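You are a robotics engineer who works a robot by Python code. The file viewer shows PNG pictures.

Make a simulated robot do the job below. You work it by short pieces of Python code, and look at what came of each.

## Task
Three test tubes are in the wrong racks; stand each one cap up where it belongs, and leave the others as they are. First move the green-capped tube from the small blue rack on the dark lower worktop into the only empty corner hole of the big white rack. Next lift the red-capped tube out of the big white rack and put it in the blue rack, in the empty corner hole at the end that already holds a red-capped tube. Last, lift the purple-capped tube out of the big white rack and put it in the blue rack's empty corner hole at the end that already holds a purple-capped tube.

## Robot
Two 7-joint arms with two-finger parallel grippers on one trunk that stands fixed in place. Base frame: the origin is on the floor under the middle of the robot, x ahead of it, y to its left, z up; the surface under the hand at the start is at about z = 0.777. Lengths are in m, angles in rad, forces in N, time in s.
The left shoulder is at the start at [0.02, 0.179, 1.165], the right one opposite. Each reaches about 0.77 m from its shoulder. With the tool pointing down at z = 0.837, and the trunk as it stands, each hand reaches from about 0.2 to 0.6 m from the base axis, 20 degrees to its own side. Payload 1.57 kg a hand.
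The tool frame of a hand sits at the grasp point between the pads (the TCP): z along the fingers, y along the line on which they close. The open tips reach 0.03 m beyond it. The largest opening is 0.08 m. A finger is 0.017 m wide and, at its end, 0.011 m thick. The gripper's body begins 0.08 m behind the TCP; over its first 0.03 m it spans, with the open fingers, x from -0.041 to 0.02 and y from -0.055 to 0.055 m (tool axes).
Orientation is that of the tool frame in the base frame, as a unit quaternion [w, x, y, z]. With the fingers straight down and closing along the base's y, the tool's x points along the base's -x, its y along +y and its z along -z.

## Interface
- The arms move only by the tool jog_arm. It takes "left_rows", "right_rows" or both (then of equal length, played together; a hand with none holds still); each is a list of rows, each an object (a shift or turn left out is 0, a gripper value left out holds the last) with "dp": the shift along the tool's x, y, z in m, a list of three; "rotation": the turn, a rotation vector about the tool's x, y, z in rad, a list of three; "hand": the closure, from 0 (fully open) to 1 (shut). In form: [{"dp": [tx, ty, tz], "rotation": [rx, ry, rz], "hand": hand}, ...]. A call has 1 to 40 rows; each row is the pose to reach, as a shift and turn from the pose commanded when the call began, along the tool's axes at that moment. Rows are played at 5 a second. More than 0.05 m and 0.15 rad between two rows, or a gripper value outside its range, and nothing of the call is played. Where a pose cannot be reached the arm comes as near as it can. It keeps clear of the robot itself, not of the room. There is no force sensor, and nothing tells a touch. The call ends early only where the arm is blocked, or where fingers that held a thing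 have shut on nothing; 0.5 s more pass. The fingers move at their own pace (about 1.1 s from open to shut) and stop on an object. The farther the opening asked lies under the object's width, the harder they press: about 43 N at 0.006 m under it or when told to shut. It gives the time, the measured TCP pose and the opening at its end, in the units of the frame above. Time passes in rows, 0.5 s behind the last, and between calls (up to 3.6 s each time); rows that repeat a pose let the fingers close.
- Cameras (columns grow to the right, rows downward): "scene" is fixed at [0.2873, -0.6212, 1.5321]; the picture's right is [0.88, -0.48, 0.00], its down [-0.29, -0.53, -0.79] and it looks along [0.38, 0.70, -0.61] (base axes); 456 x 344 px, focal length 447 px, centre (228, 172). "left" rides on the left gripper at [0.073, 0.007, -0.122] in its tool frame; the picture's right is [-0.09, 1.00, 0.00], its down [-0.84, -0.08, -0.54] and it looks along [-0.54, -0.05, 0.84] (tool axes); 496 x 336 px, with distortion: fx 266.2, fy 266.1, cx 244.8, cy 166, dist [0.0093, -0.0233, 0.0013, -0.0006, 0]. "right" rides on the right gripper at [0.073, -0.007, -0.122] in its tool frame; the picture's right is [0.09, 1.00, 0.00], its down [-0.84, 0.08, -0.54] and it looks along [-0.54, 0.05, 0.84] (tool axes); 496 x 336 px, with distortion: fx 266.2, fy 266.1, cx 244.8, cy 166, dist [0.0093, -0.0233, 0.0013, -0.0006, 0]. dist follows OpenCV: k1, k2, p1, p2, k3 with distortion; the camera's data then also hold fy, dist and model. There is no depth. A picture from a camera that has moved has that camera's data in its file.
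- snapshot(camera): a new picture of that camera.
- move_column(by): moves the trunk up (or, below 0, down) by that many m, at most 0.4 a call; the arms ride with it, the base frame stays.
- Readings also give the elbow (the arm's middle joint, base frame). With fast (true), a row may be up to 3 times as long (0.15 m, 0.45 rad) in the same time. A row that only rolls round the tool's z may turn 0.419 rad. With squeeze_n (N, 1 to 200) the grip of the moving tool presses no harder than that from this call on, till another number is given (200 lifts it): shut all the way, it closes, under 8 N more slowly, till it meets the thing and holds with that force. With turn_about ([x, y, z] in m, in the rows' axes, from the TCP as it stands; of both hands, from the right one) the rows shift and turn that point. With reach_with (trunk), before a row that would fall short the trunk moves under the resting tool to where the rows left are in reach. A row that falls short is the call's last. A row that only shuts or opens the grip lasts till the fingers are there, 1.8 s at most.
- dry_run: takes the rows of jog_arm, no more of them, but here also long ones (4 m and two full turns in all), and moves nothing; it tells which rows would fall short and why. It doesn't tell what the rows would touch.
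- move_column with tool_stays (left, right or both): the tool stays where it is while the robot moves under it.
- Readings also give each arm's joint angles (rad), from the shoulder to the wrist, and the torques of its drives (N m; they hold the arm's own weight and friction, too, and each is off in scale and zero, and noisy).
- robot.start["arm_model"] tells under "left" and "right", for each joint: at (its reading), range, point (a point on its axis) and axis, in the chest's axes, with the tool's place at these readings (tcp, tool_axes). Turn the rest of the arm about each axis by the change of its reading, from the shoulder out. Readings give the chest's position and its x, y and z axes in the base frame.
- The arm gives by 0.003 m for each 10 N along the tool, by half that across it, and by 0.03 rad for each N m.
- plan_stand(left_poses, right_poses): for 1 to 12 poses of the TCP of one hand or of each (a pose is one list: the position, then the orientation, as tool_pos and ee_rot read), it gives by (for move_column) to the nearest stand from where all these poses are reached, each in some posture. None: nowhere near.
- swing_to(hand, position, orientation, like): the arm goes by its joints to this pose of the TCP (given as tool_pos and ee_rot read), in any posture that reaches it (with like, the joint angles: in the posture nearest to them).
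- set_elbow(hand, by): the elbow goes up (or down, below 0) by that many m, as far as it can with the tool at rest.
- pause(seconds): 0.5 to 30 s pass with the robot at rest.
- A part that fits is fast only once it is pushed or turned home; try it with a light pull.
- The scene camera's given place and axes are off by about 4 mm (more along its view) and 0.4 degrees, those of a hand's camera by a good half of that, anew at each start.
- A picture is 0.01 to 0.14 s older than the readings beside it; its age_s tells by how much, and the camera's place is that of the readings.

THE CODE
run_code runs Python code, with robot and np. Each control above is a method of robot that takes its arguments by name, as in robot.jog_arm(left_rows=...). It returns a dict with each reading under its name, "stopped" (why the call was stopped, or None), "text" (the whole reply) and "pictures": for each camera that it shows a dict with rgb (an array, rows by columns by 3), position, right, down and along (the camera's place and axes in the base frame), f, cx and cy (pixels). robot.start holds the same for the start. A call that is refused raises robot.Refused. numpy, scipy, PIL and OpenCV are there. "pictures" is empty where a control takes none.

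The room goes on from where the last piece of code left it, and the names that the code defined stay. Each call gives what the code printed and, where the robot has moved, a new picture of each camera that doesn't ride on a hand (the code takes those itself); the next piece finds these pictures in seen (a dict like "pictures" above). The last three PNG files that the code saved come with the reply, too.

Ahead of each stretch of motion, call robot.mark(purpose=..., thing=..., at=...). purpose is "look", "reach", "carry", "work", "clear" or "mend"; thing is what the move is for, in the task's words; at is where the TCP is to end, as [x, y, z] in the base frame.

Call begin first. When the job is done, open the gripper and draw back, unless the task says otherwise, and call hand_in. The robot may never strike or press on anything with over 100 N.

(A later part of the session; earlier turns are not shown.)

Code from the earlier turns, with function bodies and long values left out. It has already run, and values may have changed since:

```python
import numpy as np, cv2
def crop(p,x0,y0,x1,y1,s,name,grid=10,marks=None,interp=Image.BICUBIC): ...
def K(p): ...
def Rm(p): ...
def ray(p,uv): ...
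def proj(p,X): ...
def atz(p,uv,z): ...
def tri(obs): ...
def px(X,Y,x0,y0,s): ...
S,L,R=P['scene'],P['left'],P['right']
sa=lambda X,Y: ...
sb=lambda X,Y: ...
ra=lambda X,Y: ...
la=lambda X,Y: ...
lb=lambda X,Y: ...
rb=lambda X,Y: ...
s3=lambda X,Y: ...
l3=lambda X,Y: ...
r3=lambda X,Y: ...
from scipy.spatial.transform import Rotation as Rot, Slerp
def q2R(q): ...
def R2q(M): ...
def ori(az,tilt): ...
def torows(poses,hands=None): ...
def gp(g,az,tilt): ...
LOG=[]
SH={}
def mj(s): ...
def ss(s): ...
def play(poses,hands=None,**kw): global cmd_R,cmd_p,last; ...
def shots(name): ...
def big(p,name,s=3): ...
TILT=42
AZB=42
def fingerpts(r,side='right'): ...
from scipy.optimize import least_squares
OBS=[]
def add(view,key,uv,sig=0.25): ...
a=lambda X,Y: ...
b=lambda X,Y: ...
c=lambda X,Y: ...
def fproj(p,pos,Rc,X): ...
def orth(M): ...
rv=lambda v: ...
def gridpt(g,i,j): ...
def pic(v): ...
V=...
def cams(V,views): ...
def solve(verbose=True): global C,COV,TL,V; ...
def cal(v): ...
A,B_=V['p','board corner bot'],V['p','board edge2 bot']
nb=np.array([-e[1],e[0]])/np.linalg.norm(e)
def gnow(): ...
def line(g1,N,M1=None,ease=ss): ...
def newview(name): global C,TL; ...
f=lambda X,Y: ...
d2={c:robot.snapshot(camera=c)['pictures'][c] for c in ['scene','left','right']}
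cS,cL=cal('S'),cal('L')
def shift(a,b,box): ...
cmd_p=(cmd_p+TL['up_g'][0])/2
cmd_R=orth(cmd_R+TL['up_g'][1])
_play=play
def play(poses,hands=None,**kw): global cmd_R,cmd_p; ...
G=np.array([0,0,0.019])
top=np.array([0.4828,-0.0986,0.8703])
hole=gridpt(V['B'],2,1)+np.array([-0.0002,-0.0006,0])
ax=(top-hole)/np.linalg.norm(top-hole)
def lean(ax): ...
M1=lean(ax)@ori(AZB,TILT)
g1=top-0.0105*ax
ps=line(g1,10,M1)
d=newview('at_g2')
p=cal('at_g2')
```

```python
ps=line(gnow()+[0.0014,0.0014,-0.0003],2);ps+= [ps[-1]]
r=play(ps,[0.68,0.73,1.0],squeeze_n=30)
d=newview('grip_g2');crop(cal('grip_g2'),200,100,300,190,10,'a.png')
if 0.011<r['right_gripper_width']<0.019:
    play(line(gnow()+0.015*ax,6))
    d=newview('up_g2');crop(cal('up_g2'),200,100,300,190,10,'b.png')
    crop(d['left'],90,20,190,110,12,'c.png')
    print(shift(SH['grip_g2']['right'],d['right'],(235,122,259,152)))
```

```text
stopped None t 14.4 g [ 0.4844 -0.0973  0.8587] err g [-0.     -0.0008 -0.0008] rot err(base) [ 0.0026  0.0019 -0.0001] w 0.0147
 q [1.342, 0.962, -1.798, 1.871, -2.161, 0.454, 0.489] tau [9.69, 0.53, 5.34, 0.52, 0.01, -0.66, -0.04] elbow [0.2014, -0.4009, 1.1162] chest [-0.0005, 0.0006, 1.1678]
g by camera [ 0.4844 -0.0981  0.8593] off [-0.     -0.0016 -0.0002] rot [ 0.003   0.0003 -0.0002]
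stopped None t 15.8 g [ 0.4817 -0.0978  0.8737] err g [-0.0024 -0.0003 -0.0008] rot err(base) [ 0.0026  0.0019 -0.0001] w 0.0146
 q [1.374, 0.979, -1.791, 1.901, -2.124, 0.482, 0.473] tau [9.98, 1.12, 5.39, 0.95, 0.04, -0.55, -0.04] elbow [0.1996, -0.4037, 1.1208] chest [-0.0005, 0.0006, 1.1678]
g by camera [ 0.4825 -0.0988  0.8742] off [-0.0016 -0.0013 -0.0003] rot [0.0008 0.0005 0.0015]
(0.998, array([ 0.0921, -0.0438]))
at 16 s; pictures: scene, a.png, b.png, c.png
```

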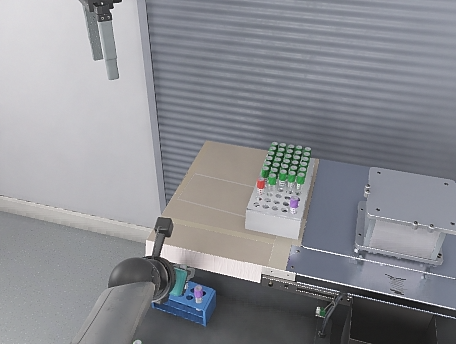

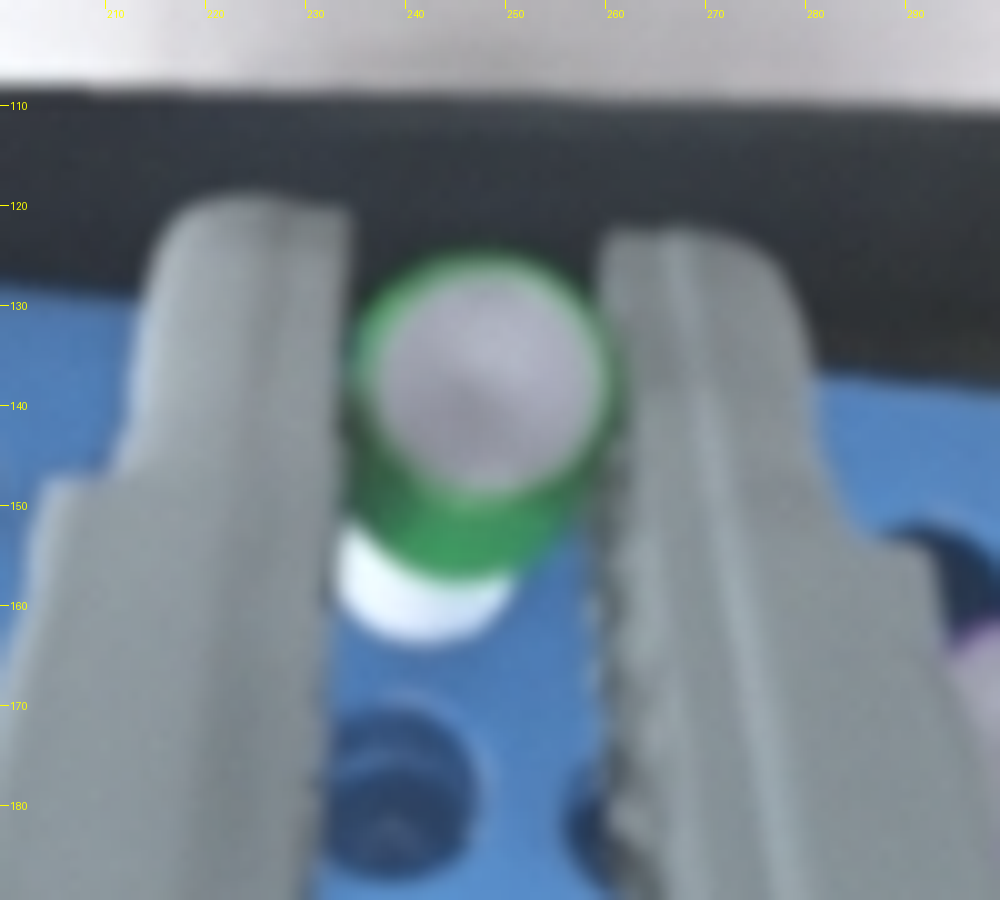

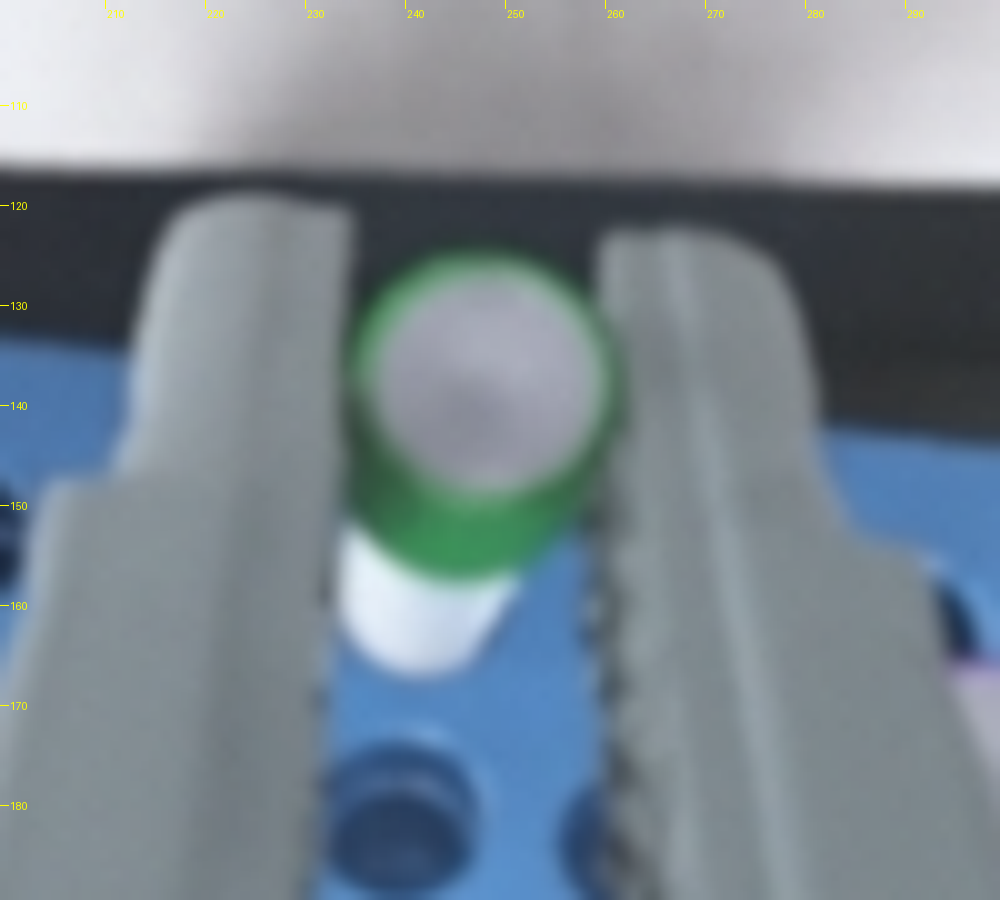

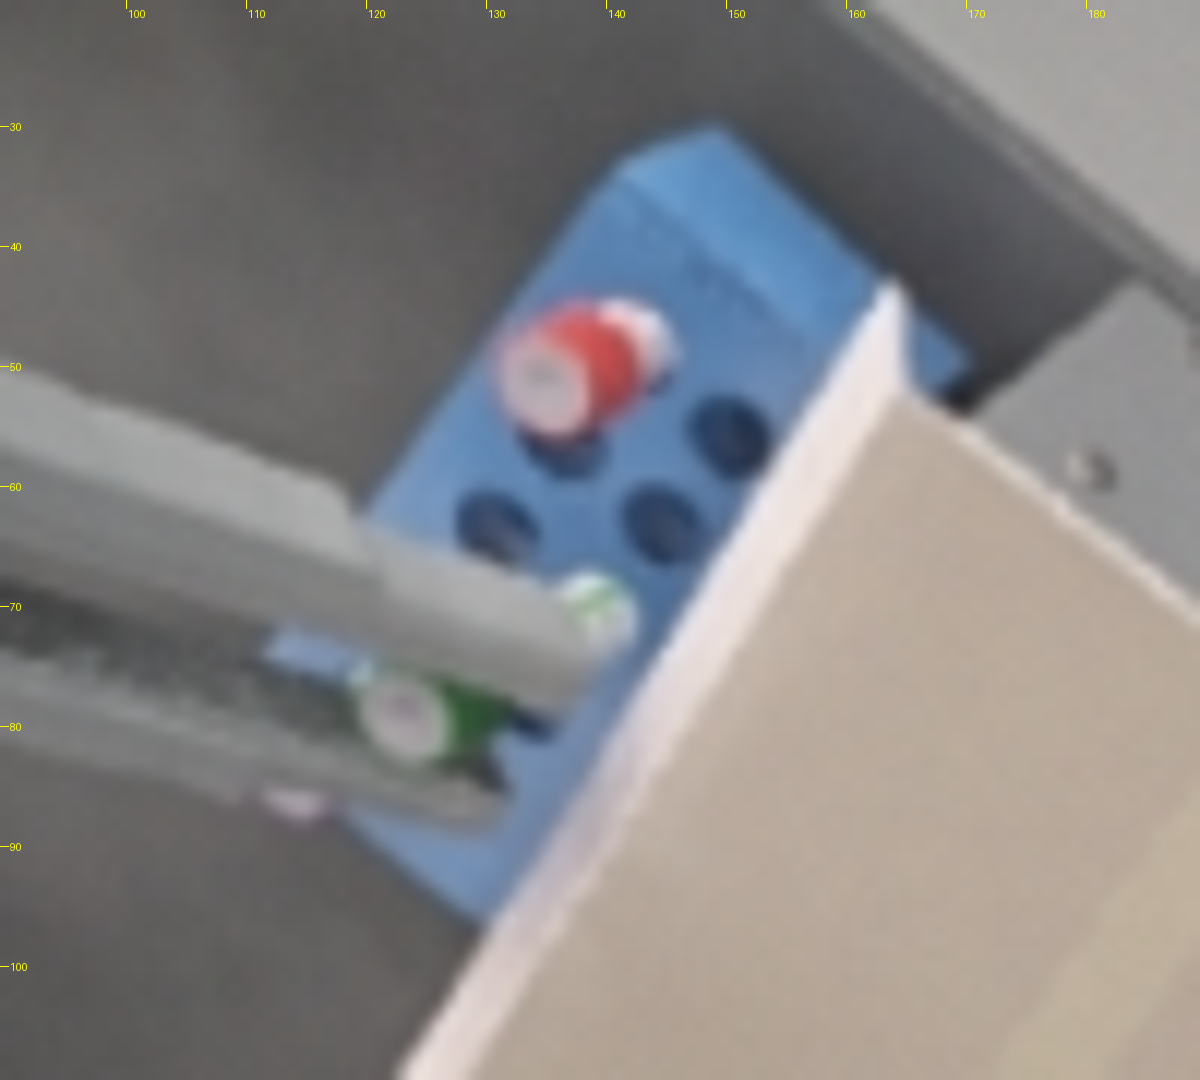

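```python
robot.mark(purpose='carry',thing='green-capped tube',at=gp(gridpt(V['W'],0,0)+[0,0,0.026],12,TILT)[0].tolist())
play(line(gnow()+0.05*ax+[0.0005,0.0005,0],9))
d=newview('up_g3');crop(cal('up_g3'),200,100,300,190,10,'a.png')
crop(d['left'],80,30,180,120,12,'b.png')
crop(d['scene'],150,225,230,330,10,'c.png')
print(shift(SH['grip_g2']['right'],d['right'],(237,127,257,152)))
```

```text
stopped None t 17.9 g [ 0.4833 -0.1006  0.9251] err g [-0.0001 -0.0003  0.0008] rot err(base) [ 0.0026 -0.0001  0.0014] w 0.0146
 q [1.508, 1.025, -1.787, 1.974, -1.974, 0.565, 0.414] tau [9.9, 0.33, 5.75, 0.39, -0.01, -0.59, -0.04] elbow [0.1932, -0.4136, 1.1496] chest [-0.0005, 0.0006, 1.168]
g by camera [ 0.4811 -0.1025  0.9241] off [-0.0023 -0.0021 -0.0002] rot [ 0.0016  0.0017 -0.0005]
(0.642, array([1.8494, 2.1495]))
at 18 s; pictures: scene, a.png, b.png, c.png
```

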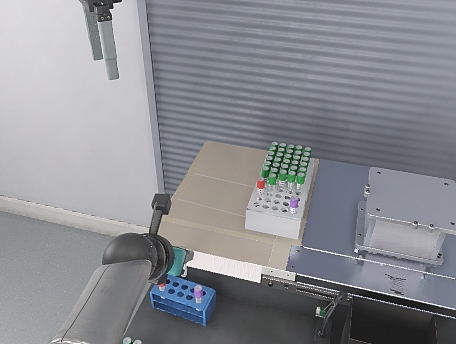

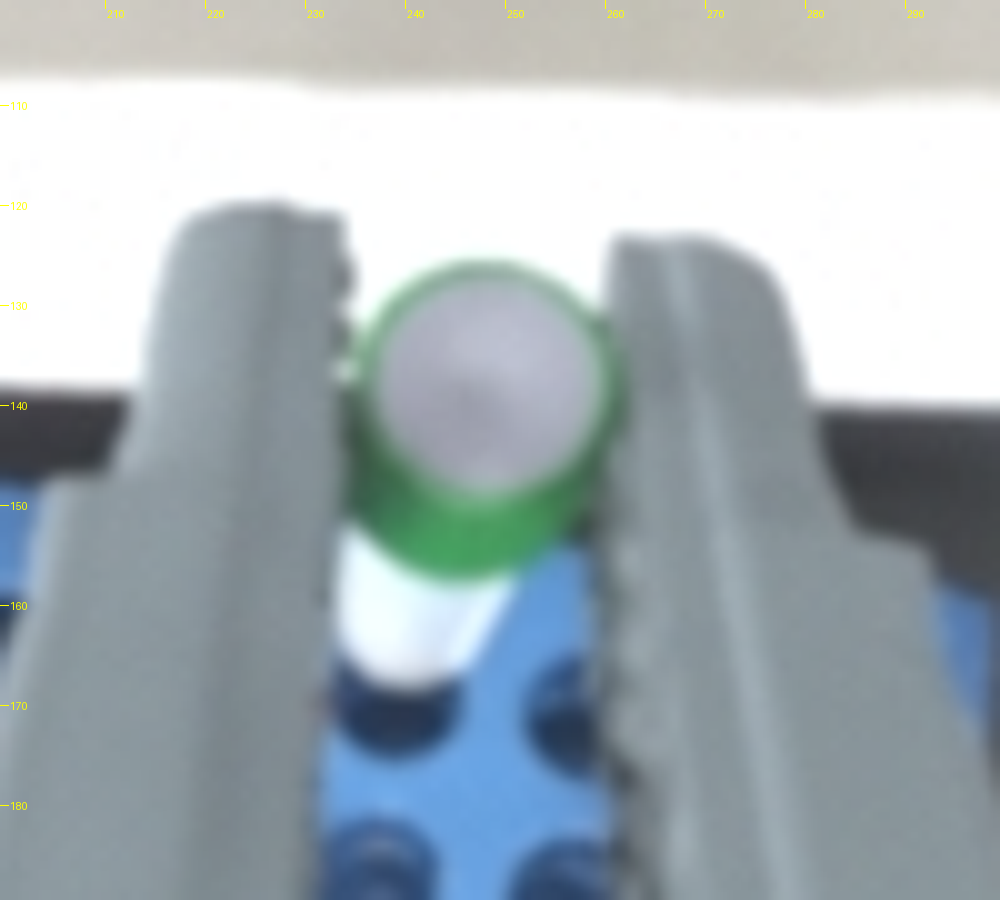

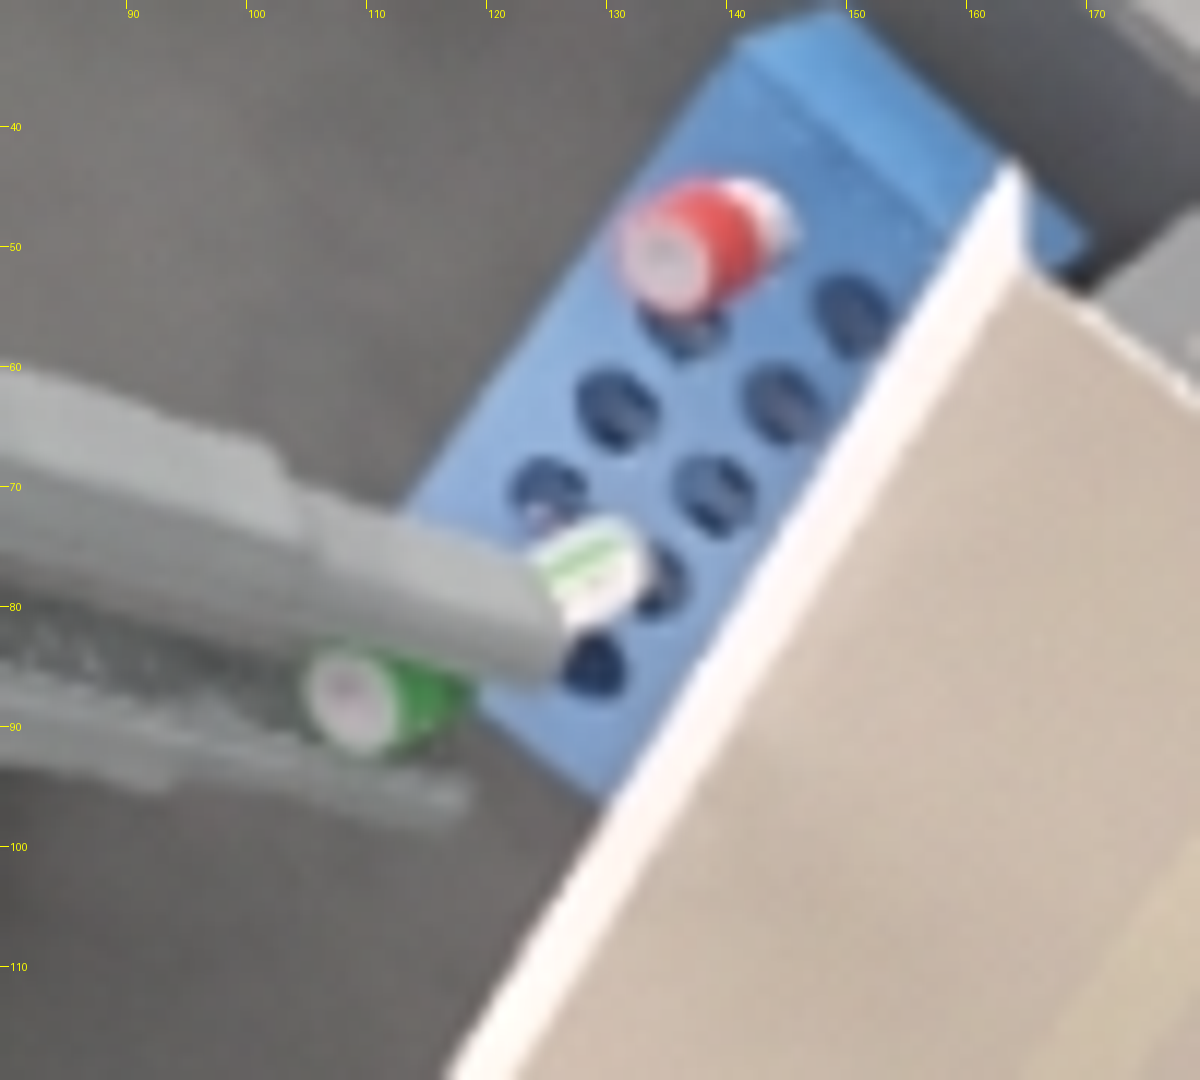

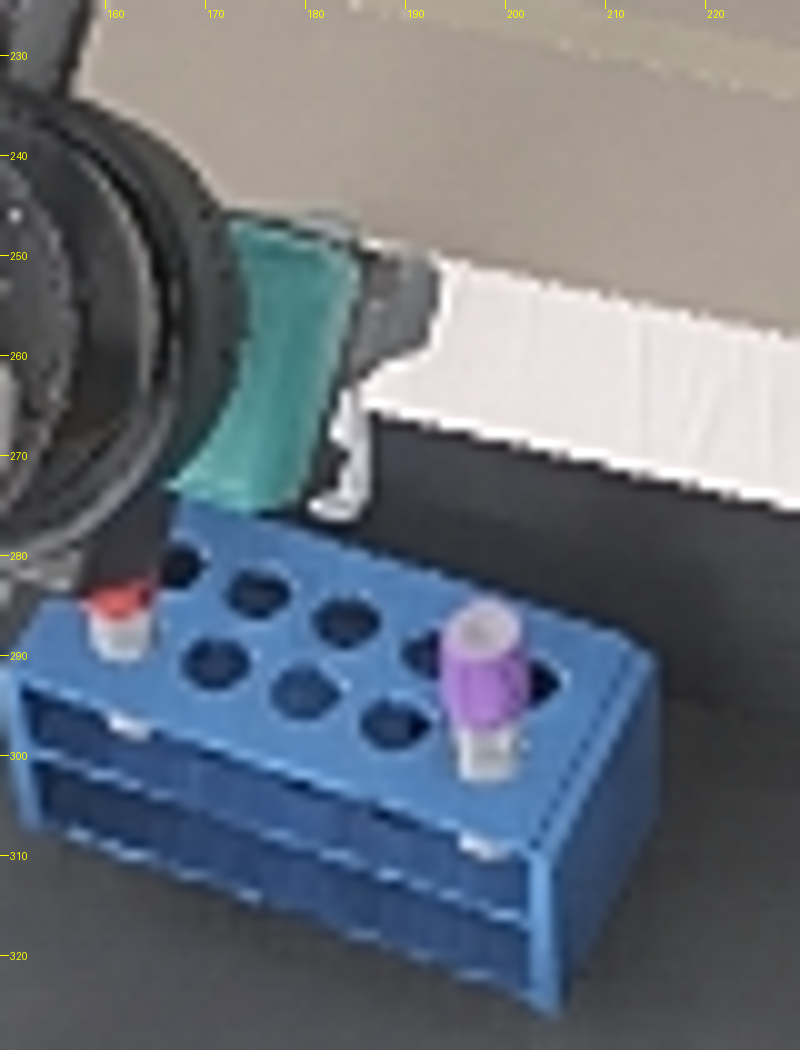

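```python
def toolray(uv):
    v='pre_g';o,dv=ray(cal(v),uv);p,M=TL[v];return M.T@(o-p),M.T@dv
def intool(v,X): return TL[v][1].T@(X-TL[v][0])
v='up_g3';p=cal(v)
t,e=tri([(p,px(487,379,200,100,10)),(cL,px(352,701,80,30,12))]);print(t,e,intool(v,t))
b,e=tri([(p,px(405,620,200,100,10)),(cL,px(610,557,80,30,12)),(cS,px(338,492,150,225,10))]);print(b,e,intool(v,b))
print(np.linalg.norm(t-b),(t-b)/np.linalg.norm(t-b), 'tool up',TL[v][1]@ori(0,42).T@[0,0,1])
print('hole',atz(p,px(398,698,200,100,10),0.8163),gridpt(V['B'],2,1),atz(cS,px(346,623,150,225,10),0.8163),atz(cL,px(713,495,80,30,12),0.8163))
print('rack right',shift(S,d['scene'],(185,303,218,328)),'rack left',shift(S,d['scene'],(147,291,178,315)))
```

```text
[ 0.4815 -0.1034  0.9343] [array([ 0.5, -0.5]), array([-0.1, -0.3])] [0.0071 0.0005 0.0116]
[ 0.4827 -0.0974  0.8583] [array([ 0.5, -1. ]), array([-0.2, -0.3]), array([-0.2,  0.2])] [-0.0438 -0.0003  0.0685]
0.0762921646944999 [-0.0161 -0.0787  0.9968] tool up [-0.0211 -0.0682  0.9974]
hole [ 0.4833 -0.0961  0.8163] [ 0.4842 -0.0944  0.8163] [ 0.4835 -0.0949  0.8163] [ 0.484  -0.0957  0.8163]
rack right (0.953, array([-0.0413,  0.2814])) rack left (0.95, array([-0.2061,  0.2522]))
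at 18 s; pictures: none, as the robot has not moved
```

```python
from math import comb
def bez(ctrl,N,M1,r0=0.15,r1=0.95):
    ctrl=np.array([gnow()]+list(ctrl),float);n=len(ctrl)-1;t=np.linspace(0,1,600)
    c=sum(comb(n,k)*(t**k*(1-t)**(n-k))[:,None]*ctrl[k] for k in range(n+1))
    a=np.r_[0,np.cumsum(np.linalg.norm(np.diff(c,axis=0),axis=1))];a/=a[-1]
    w=Rot.from_matrix(M1@cmd_R.T).as_rotvec();out=[]
    for i in range(1,N+1):
        s=ss(i/N);g=np.array([np.interp(s,a,c[:,k]) for k in range(3)]);M=rv(w*ss(np.clip((s-r0)/(r1-r0),0,1)))@cmd_R;out.append((g-M@G,M))
    return out
TOPt,BOTt=intool('up_g3',t),intool('up_g3',b)
def upright(M,TOPt,BOTt):
    a=M@(TOPt-BOTt);a/=np.linalg.norm(a);return rv(np.cross(a,[0,0,1.]))@M
H=gridpt(V['W'],0,0);M1=upright(ori(12,TILT),TOPt,BOTt)
off=np.array([-0.001,-0.001,-0.0003])
g1=H+[0,0,0.006+0.014]+M1@(G-BOTt)-off
ps=bez([gnow()+[0,0,0.11],gnow()+[0,0,0.16],g1+[-0.02,0,0.04],g1],20,M1)
for p_,M in ps:
    bb=p_+M@BOTt;print(bb,round(nb@(A-bb)[:2],3))
print(robot.dry_run(right_rows=torows(ps))['text'])
```

```text
[ 0.4852 -0.0953  0.8606] 0.016
[ 0.4852 -0.0953  0.8664] 0.016
[ 0.4852 -0.0953  0.8757] 0.016
[ 0.4854 -0.0953  0.888 ] 0.016
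[ 0.4859 -0.0952  0.9028] 0.015
[ 0.4874 -0.0951  0.9197] 0.014
[ 0.4906 -0.0948  0.9381] 0.012
[ 0.4972 -0.0942  0.9568] 0.007
[ 0.5089 -0.0928  0.9737] -0.003
[ 0.5255 -0.0908  0.9862] -0.016
[ 0.5449 -0.0883  0.9935] -0.031
[ 0.565  -0.0857  0.9966] -0.047
[ 0.5844 -0.0832  0.9966] -0.063
[ 0.6025 -0.0808  0.9943] -0.077
[ 0.6187 -0.0787  0.9904] -0.09
[ 0.6324 -0.077   0.9852] -0.101
[ 0.643  -0.0757  0.9794] -0.11
[ 0.6502 -0.0749  0.9735] -0.115
[ 0.6538 -0.0747  0.9689] -0.118
[ 0.6548 -0.0747  0.9671] -0.119
every row is in reach
at 18 s; pictures: scene
```

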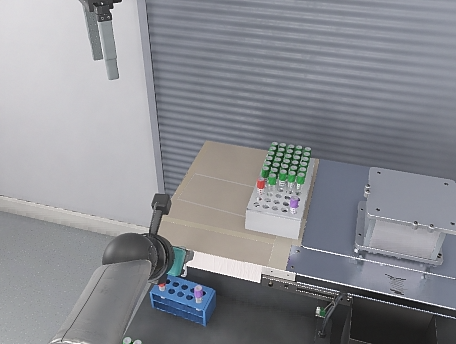

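```python
play(ps)
d=newview('hov_g');p=cal('hov_g')
Wh=[gridpt(V['W'],i,j) for i in range(5) for j in range(4)]
big(p,'a.png')
crop(p,185,60,345,190,8,'b.png',marks=proj(p,Wh+[V['p','w_red'],V['p','w_purple'],V['p','w_g(1,3)'],V['p','w_g(0,4)']]))
crop(d['scene'],220,140,320,245,10,'c.png',marks=proj(cS,[H,TL['hov_g'][0]+TL['hov_g'][1]@BOTt,TL['hov_g'][0]+TL['hov_g'][1]@TOPt]))
```

```text
stopped None t 22.2 g [ 0.6534 -0.0743  1.0333] err g [-0.001   0.0001  0.0001] rot err(base) [-0.0006 -0.003  -0.004 ] w 0.0146
 q [1.717, 0.429, -1.705, 1.23, -1.895, 0.963, 0.737] tau [13.85, -0.61, 5.08, -0.91, -0.36, -0.52, 0.04] elbow [0.2968, -0.2778, 1.2033] chest [-0.0005, 0.0005, 1.1683]
g by camera [ 0.653  -0.0751  1.0328] off [-0.0015 -0.0007 -0.0004] rot [ 0.0005 -0.0028 -0.0037]
at 22 s; pictures: scene, a.png, b.png, c.png
```

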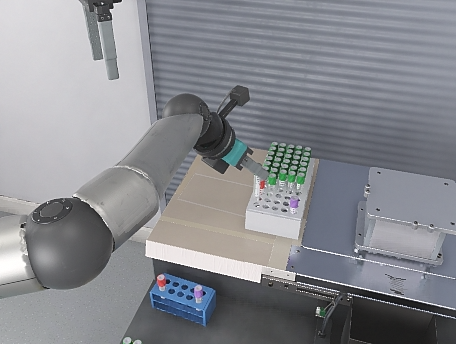

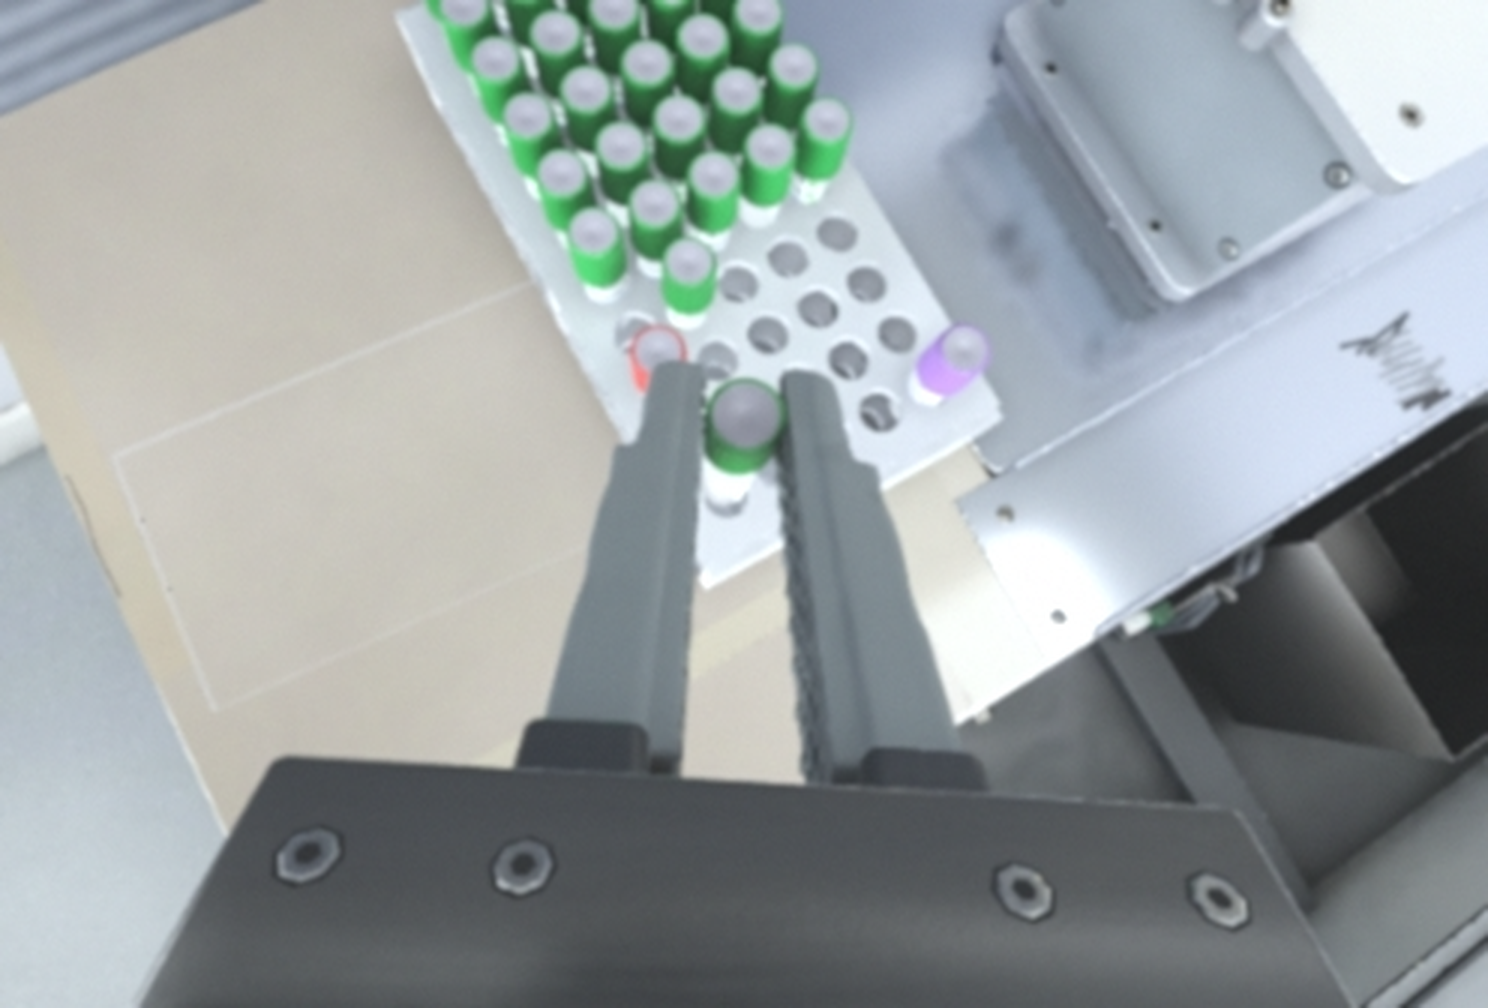

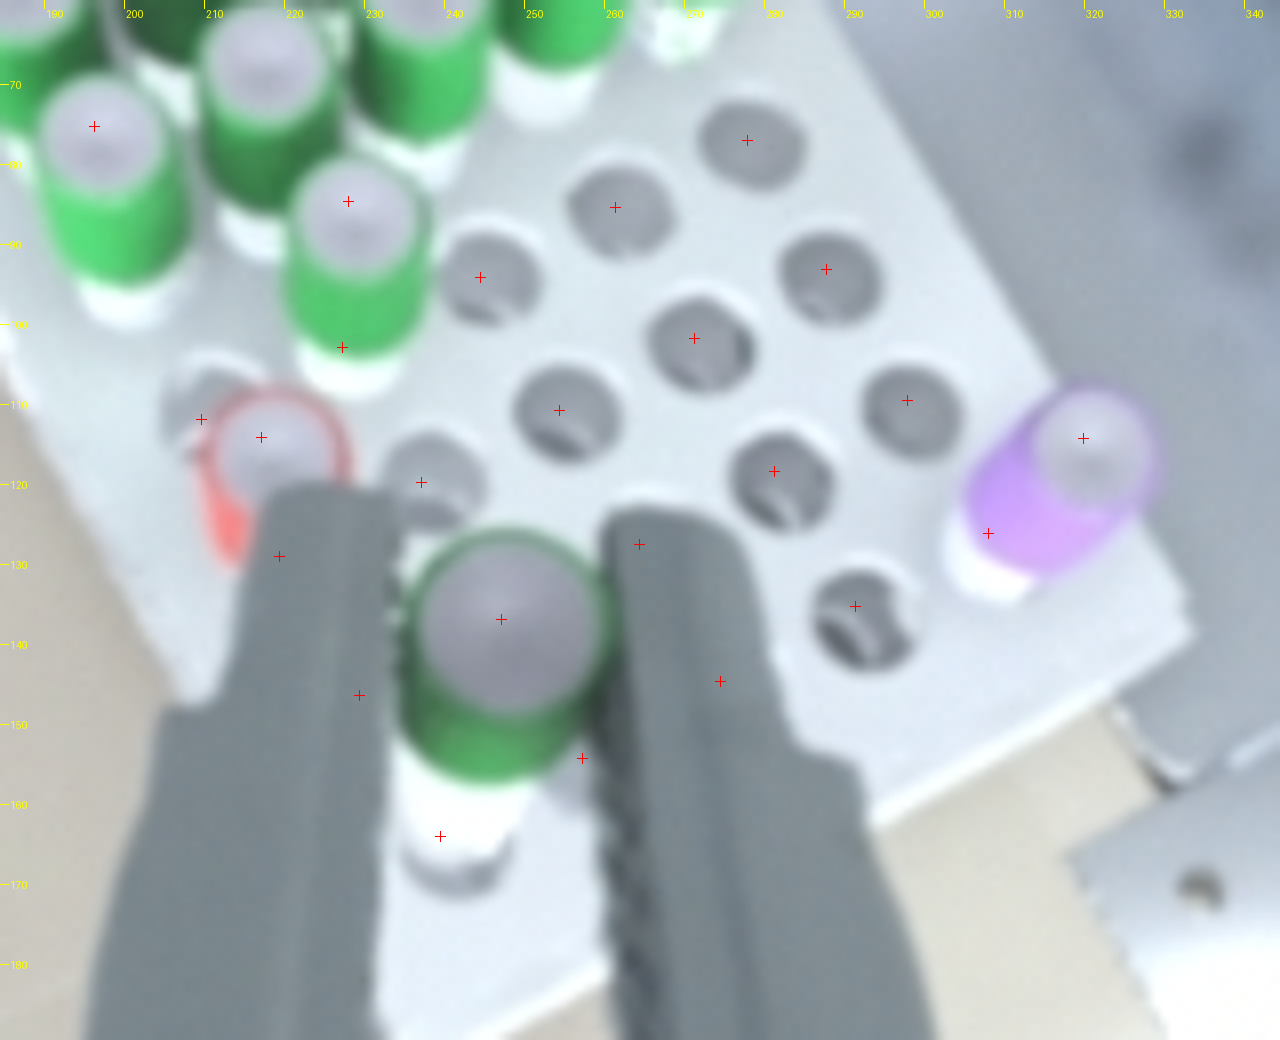

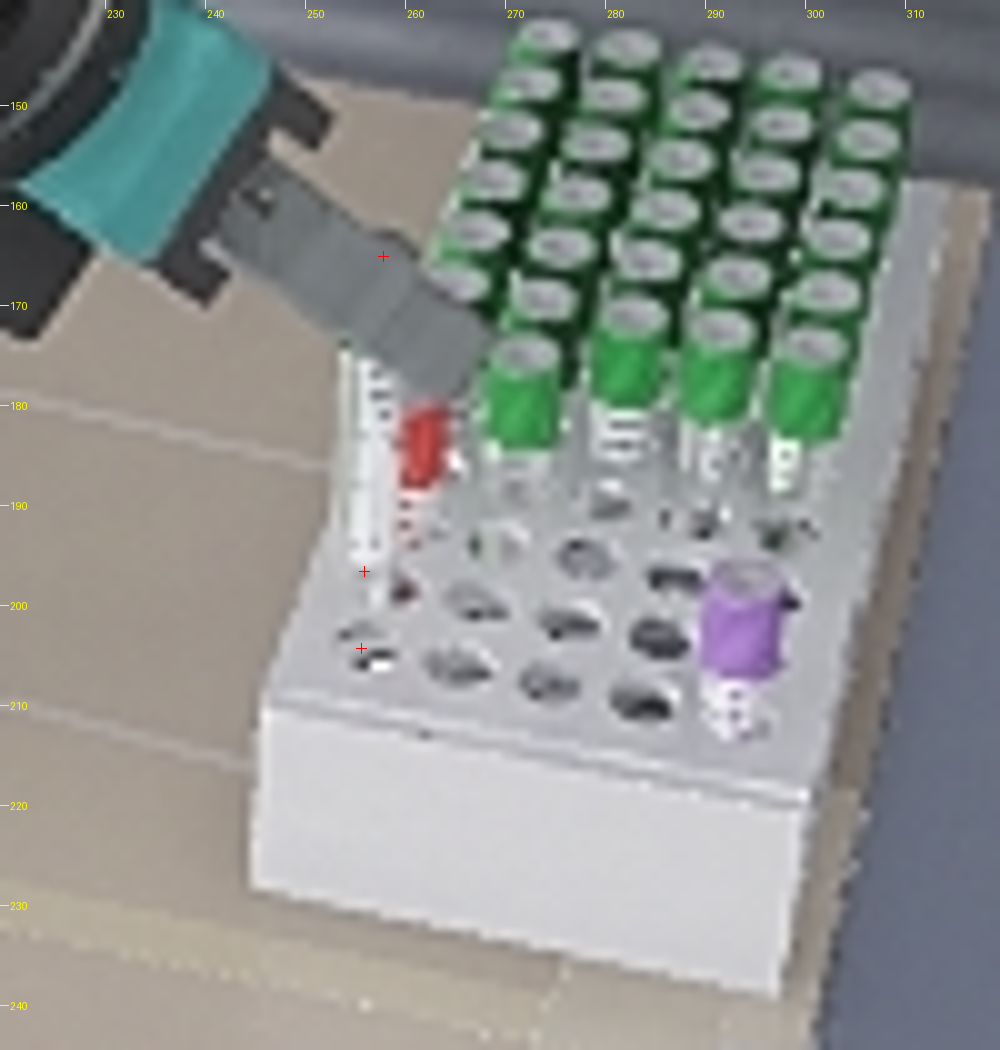

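```python
import inspect
f=lambda X,Y:px(X,Y,185,60,8)
for k,(X,Y) in {(4,3):(752,145),(3,3):(622,212),(2,3):(489,279),(4,2):(831,279),(3,2):(701,345),(2,2):(568,414),(1,2):(433,482),(4,1):(912,413),(3,1):(782,482),(3,0):(865,620)}.items(): add('hov_g',('W',)+k,f(X,Y),0.25)
add('hov_g',('W',0,0),f(455,843),0.5)
for k,(X,Y) in {'w_g(0,4)':(102,137),'w_g(1,3)':(358,218),'w_red':(277,457),'w_purple':(1094,447)}.items(): add('hov_g',k,f(X,Y),0.3)
for k,(X,Y) in {'w_g(2,4)':(714,173),'w_g(3,4)':(771,146),'w_g(4,4)':(827,120)}.items(): add('hov_g',k,px(X,Y,0,0,3),0.4)
f=lambda X,Y:px(X,Y,160,85,8)
for k,(X,Y,s) in {'b_red':(279,700,.3),'b_purple':(1003,782,.4),('B',0,1):(331,610,.3)}.items(): add('up_g',k,f(X,Y),s)
for k,(X,Y,s) in {'b_red':(147,594,.3),'b_purple':(1222,717,.3),('B',0,1):(241,487,.3),('B',2,0):(655,746,.35),('B',4,1):(1106,590,.5)}.items(): add('grip_g',k,f(X,Y),s)
def solve(verbose=False):
    global V,C,TL
    views=sorted({o[0] for o in OBS})
    for k in {o[1] for o in OBS if isinstance(o[1],str)}:
        if ('p',k) not in V: V['p',k]=tri([(pic(o[0]),o[2]) for o in OBS if o[1]==k])[0]
    keys=[k for k in V if not(k[0]=='n' and k[1] not in views)];ix=np.cumsum([0]+[len(V[k]) for k in keys])
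    un=lambda x:{k:x[ix[i]:ix[i+1]] for i,k in enumerate(keys)}
    def res(x):
        W=un(x);C,TL=cams(W,views);out=[]
        for v,k,uv,s in OBS:
            if isinstance(k,str): X=W['p',k]
            elif k[0]=='F': X=TL[v][0]+TL[v][1]@np.array([k[1]*0.0083,k[2]*SH[v]['r']['right_gripper_width']/2,0.03])
            elif k[0]=='FX': X=TL[k[1]][0]+TL[k[1]][1]@np.array([k[2]*0.0083,k[3]*SH[k[1]]['r']['right_gripper_width']/2,0.03])
            else: X=gridpt(W[k[0]],k[1],k[2])
            out.append((fproj(pic(v),*C[v],X)-uv)/s)
        out+=[W['cS']/np.r_[.003,.003,.005,[.006]*3],W['cL']/np.r_[.002,.002,.003,[.004]*3],W['cR']/np.r_[.002,.002,.003,[.004]*3],W['mount']/np.r_[[.001]*3,[.002]*3]]
        for k in W:
            if isinstance(k,str) and len(k)>1 and k[0] in 'BW': out.append((W[k]-W[k[0]])/np.array([.01,.01,1e-5,.05,1e-6]))
        for v in TL:
            r=SH[v]['r'];out+=[W['n',v]/np.r_[[.0005]*3,[.001]*3],(TL[v][0]-r['right_tool_pos'])/.0005,Rot.from_matrix(TL[v][1].T@q2R(r['right_ee_rot'])).as_rotvec()/.0015]
        return np.concatenate(out)
    s=least_squares(res,np.concatenate([V[k] for k in keys]),x_scale=1e-3,loss='soft_l1',f_scale=2)
    V.update(un(s.x));C,TL=cams(V,['S','L']+[v for v in SH if ('n',v) in V]);SD=un(np.sqrt(np.diag(np.linalg.pinv(s.jac.T@s.jac))))
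    print('rms',np.sqrt(np.mean(s.fun**2)))
    for k in keys:
        if verbose or isinstance(k,str) or k[0]=='n': print(k,V[k],'+-',SD[k])
    for i,o in enumerate(OBS):
        if np.abs(s.fun[2*i:2*i+2]).max()>2.5: print('  out',o[:2],s.fun[2*i:2*i+2]*o[3])
solve();cS,cL=cal('S'),cal('L')
for k in ('w_red','w_purple','w_g(1,3)'): print(k,V['p',k])
print([gridpt(V['W'],*k) for k in ((0,0),(0,2),(4,0))])
p=cal('hov_g')
def stretch(p,lo,hi): return np.clip((p['rgb'].astype(float)-lo)*255/(hi-lo),0,255).astype(np.uint8)
def avg(c,n=8):
    ps=[robot.snapshot(camera=c)['pictures'][c] for _ in range(n)];p=dict(ps[0]);p['rgb']=np.mean([q['rgb'] for q in ps],0).round().astype(np.uint8);return p
crop(stretch(avg('right'),120,255),222,140,266,184,22,'a.png',grid=5,marks=proj(p,[gridpt(V['W'],0,0)]))
crop(SH['up_g3']['right'],222,140,266,184,22,'b.png',grid=5)
crop(stretch(avg('scene'),130,255),240,165,280,215,20,'c.png',grid=5,marks=proj(cS,[gridpt(V['W'],0,0)+[0,0,h] for h in (0,.01,.02,.04,.06)]))
```

```text
rms 0.7245139908786666
cS [-0.0014  0.0034 -0.0042 -0.0012 -0.0075  0.0051] +- [0.0018 0.0017 0.0013 0.0021 0.0021 0.0019]
cL [-0.0004  0.0002  0.0024  0.0027 -0.0027 -0.0017] +- [0.0011 0.0013 0.0009 0.0023 0.002  0.0018]
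cR [-0.0016 -0.0011 -0.0007  0.0026 -0.0036 -0.0005] +- [0.0004 0.0004 0.0006 0.0014 0.0014 0.0017]
mount [-0.0001 -0.0003 -0.0001 -0.0007  0.0008 -0.0003] +- [0.0003 0.0003 0.0003 0.0007 0.0007 0.0007]
B [ 0.445  -0.0773  0.8171  0.7002  0.0191] +- [0.0003 0.0003 0.0008 0.0034 0.0001]
W [ 0.6538 -0.0757  0.9473  0.7907  0.0187] +- [0.0005 0.0004 0.0008 0.0039 0.0001]
('n', 'pre_g') [-0.0004  0.0004  0.0003 -0.0003  0.0006 -0.0004] +- [0.0003 0.0003 0.0004 0.0008 0.0008 0.0008]
('n', 'start') [ 0.0001  0.0001 -0.0001  0.0004  0.0002  0.0004] +- [0.0004 0.0004 0.0004 0.0008 0.0008 0.0008]
('n', 'at_g') [ 0.0003 -0.0001  0.0001  0.0001 -0.0003 -0.0003] +- [0.0003 0.0003 0.0004 0.0008 0.0008 0.0009]
('n', 'grip_g') [ 0.0004 -0.0001 -0.     -0.0009 -0.0003  0.0006] +- [0.0003 0.0003 0.0003 0.0009 0.0009 0.0009]
('n', 'up_g') [-0.0002 -0.0008 -0.0005  0.0007 -0.0006 -0.0004] +- [0.0003 0.0003 0.0004 0.0009 0.0009 0.0009]
('n', 'hov_g') [ 0.0002  0.0008  0.0003 -0.     -0.0001  0.0001] +- [0.0004 0.0004 0.0004 0.0008 0.0008 0.0008]
  out ('pre_g', ('B', 2, 0)) [-0.0966  0.6534]
  out ('hov_g', ('W', 1, 2)) [-0.5892  0.7439]
  out ('hov_g', ('W', 4, 1)) [ 0.2554 -0.6392]
  out ('hov_g', ('W', 3, 0)) [-0.3597 -0.7721]
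w_red [ 0.6799 -0.0486  0.9835]
w_purple [ 0.7053 -0.1273  0.9838]
w_g(1,3) [ 0.7065 -0.0492  0.9836]
[array([ 0.6538, -0.0757,  0.9473]), array([ 0.6801, -0.0491,  0.9473]), array([ 0.707 , -0.1283,  0.9473])]
at 22 s; pictures: a.png, b.png, c.png
```

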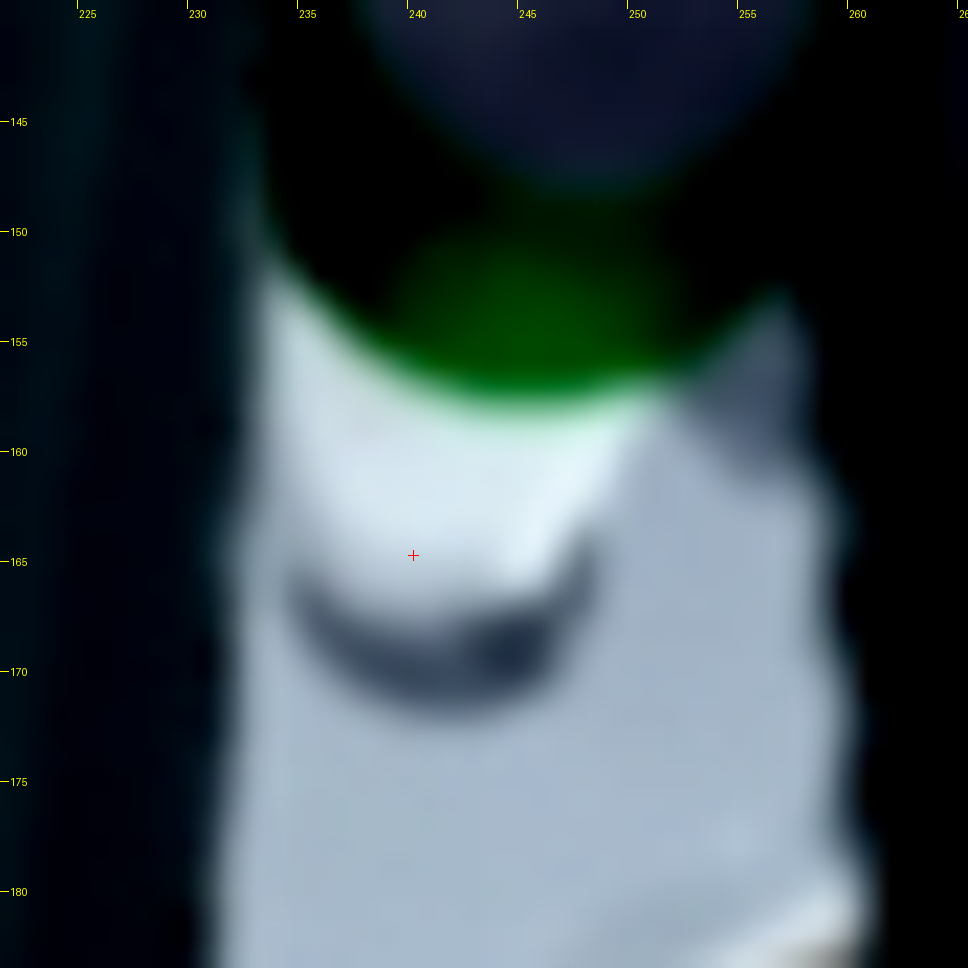

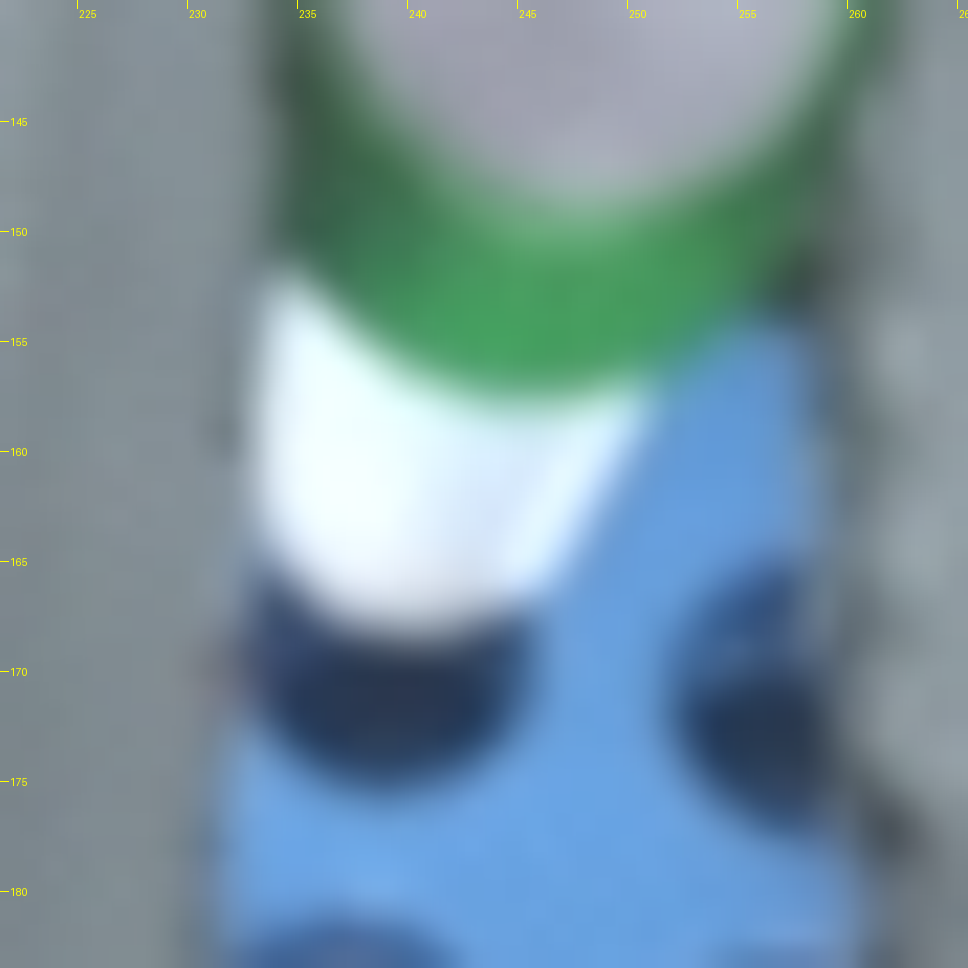

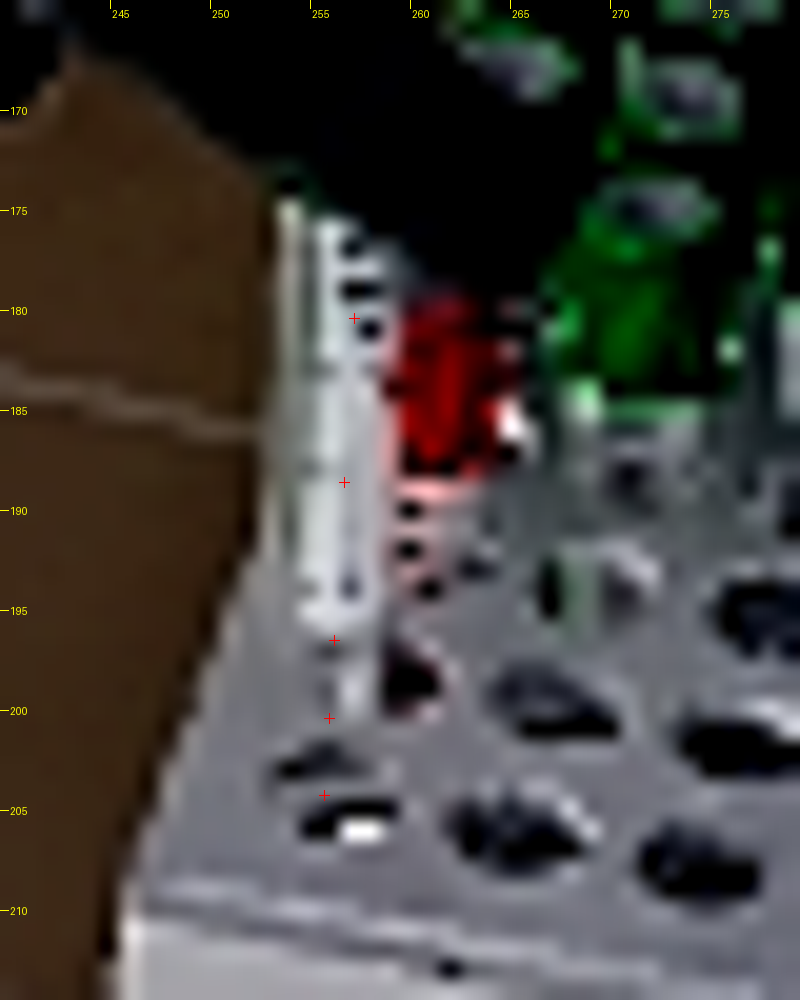

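```python
def gridpt(g,i,j):
    a=g[3];return np.array([g[0],g[1],g[2]])+g[4]*i*np.array([np.sin(a),-np.cos(a),0])+g[-1]*j*np.array([np.cos(a),np.sin(a),0])
V['W']=np.r_[V['W'][:5],V['W'][4]]
solve();cS,cL=cal('S'),cal('L')
for k in ('w_red','w_purple','w_g(1,3)'): print(k,V['p',k])
print([gridpt(V['W'],*k) for k in ((0,0),(0,2),(4,0))])
v='hov_g';p=cal(v);H=gridpt(V['W'],0,0)
zt=(TL[v][0]+TL[v][1]@TOPt)[2]
t=atz(p,px(509,623,185,60,8),zt);b=atz(p,(240.0,161.0),zt-0.070);h=atz(p,(241.5,165.3),H[2])
print('top',t,'label end',b,'hole',h,H,proj(cS,[t,b,(t+b)/2,h]))
print(TL[v][0]+TL[v][1]@G-gnow())
```

```text
rms 0.588766972274414
cS [-0.0017  0.0036 -0.0042 -0.0013 -0.0078  0.0047] +- [0.0018 0.0017 0.0013 0.0021 0.0021 0.0019]
cL [-0.0004  0.0004  0.0024  0.0024 -0.0027 -0.0019] +- [0.0011 0.0013 0.0009 0.0023 0.002  0.0018]
cR [-0.0014 -0.0011 -0.0008  0.0025 -0.0029 -0.001 ] +- [0.0004 0.0004 0.0006 0.0014 0.0014 0.0017]
mount [-0.0001 -0.0003 -0.0001 -0.0007  0.0008 -0.0003] +- [0.0003 0.0003 0.0003 0.0007 0.0007 0.0007]
B [ 0.445  -0.0773  0.8171  0.6997  0.0191] +- [0.0003 0.0003 0.0008 0.0034 0.0001]
W [ 0.654  -0.0767  0.9477  0.7857  0.0183  0.0192] +- [0.0005 0.0004 0.0008 0.0032 0.0001 0.0001]
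('n', 'pre_g') [-0.0004  0.0003  0.0003 -0.0003  0.0005 -0.0004] +- [0.0003 0.0003 0.0004 0.0008 0.0008 0.0008]
('n', 'start') [ 0.0001  0.0001 -0.0001  0.0004 -0.      0.0005] +- [0.0004 0.0004 0.0004 0.0008 0.0008 0.0008]
('n', 'at_g') [ 0.0003 -0.      0.0001  0.0001 -0.0003 -0.0003] +- [0.0003 0.0003 0.0004 0.0008 0.0008 0.0009]
('n', 'grip_g') [ 0.0003 -0.0001 -0.0001 -0.0009 -0.0003  0.0006] +- [0.0003 0.0003 0.0003 0.0009 0.0009 0.0009]
('n', 'up_g') [-0.0002 -0.0008 -0.0005  0.0007 -0.0006 -0.0004] +- [0.0003 0.0003 0.0004 0.0009 0.0009 0.0009]
('n', 'hov_g') [ 0.0002  0.0008  0.0003 -0.0001  0.0002 -0.0001] +- [0.0004 0.0004 0.0004 0.0008 0.0008 0.0008]
  out ('pre_g', ('B', 2, 0)) [-0.0986  0.6525]
w_red [ 0.68   -0.0486  0.9835]
w_purple [ 0.7053 -0.1274  0.9837]
w_g(1,3) [ 0.7066 -0.0493  0.9835]
[array([ 0.654 , -0.0767,  0.9477]), array([ 0.681 , -0.0496,  0.9477]), array([ 0.7058, -0.1285,  0.9477])]
top [ 0.6534 -0.0744  1.0434] label end [ 0.6522 -0.0743  0.9734] hole [ 0.6535 -0.0768  0.9477] [ 0.654  -0.0767  0.9477] [[257.5533 164.7433]
 [255.2506 193.9517]
 [256.3731 179.713 ]
 [255.9166 204.4861]]
[-0.0011 -0.     -0.    ]
at 22 s; pictures: none, as the robot has not moved
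```

```python
def aim(v,t,b,h,dz):
    # turn so that the axis b->t is upright, put it over h, go dz down; returns commanded grasp point and orientation
    a=(t-b)/np.linalg.norm(t-b);Q=rv(np.cross(a,[0,0,1.]));gt=TL[v][0]+TL[v][1]@G
    tn=gt+Q@(t-gt);dl=np.array([h[0]-tn[0],h[1]-tn[1],-dz]);print('shift',dl,'turn deg',np.degrees(np.cross(a,[0,0,1.])))
    return gnow()+dl,Q@cmd_R
g1,M1=aim('hov_g',t,np.array([0.6527,-0.0749,0.9734]),[0.6537,-0.0768],0.010)
play(line(g1,5,M1))
v='mouth_g';d=newview(v);p=cal(v)
crop(p,185,60,345,190,8,'b.png',marks=proj(p,[gridpt(V['W'],i,j) for i in range(5) for j in range(4)]))
crop(stretch(avg('right'),120,255),222,140,266,184,22,'a.png',grid=5,marks=proj(p,[gridpt(V['W'],0,0)]))
crop(stretch(avg('scene'),130,255),240,165,280,215,20,'c.png',grid=5,marks=proj(cS,[gridpt(V['W'],0,0)+[0,0,h] for h in (0,.01,.02,.04,.06)]))
```

```text
shift [ 0.0004 -0.0023 -0.01  ] turn deg [ 0.3948 -0.5345  0.    ]
stopped None t 23.7 g [ 0.654  -0.076   1.0219] err g [-0.0009  0.0006 -0.0013] rot err(base) [ 0.0014  0.0002 -0.0028] w 0.0146
 q [1.698, 0.44, -1.709, 1.234, -1.913, 0.939, 0.744] tau [13.88, -0.77, 5.0, -1.02, -0.36, -0.57, 0.08] elbow [0.2956, -0.2798, 1.1982] chest [-0.0005, 0.0006, 1.1683]
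g by camera [ 0.6549 -0.078   1.0226] off [ 0.     -0.0014 -0.0006] rot [-0.0011  0.0018 -0.005 ]
at 24 s; pictures: scene, b.png, a.png, c.png
```

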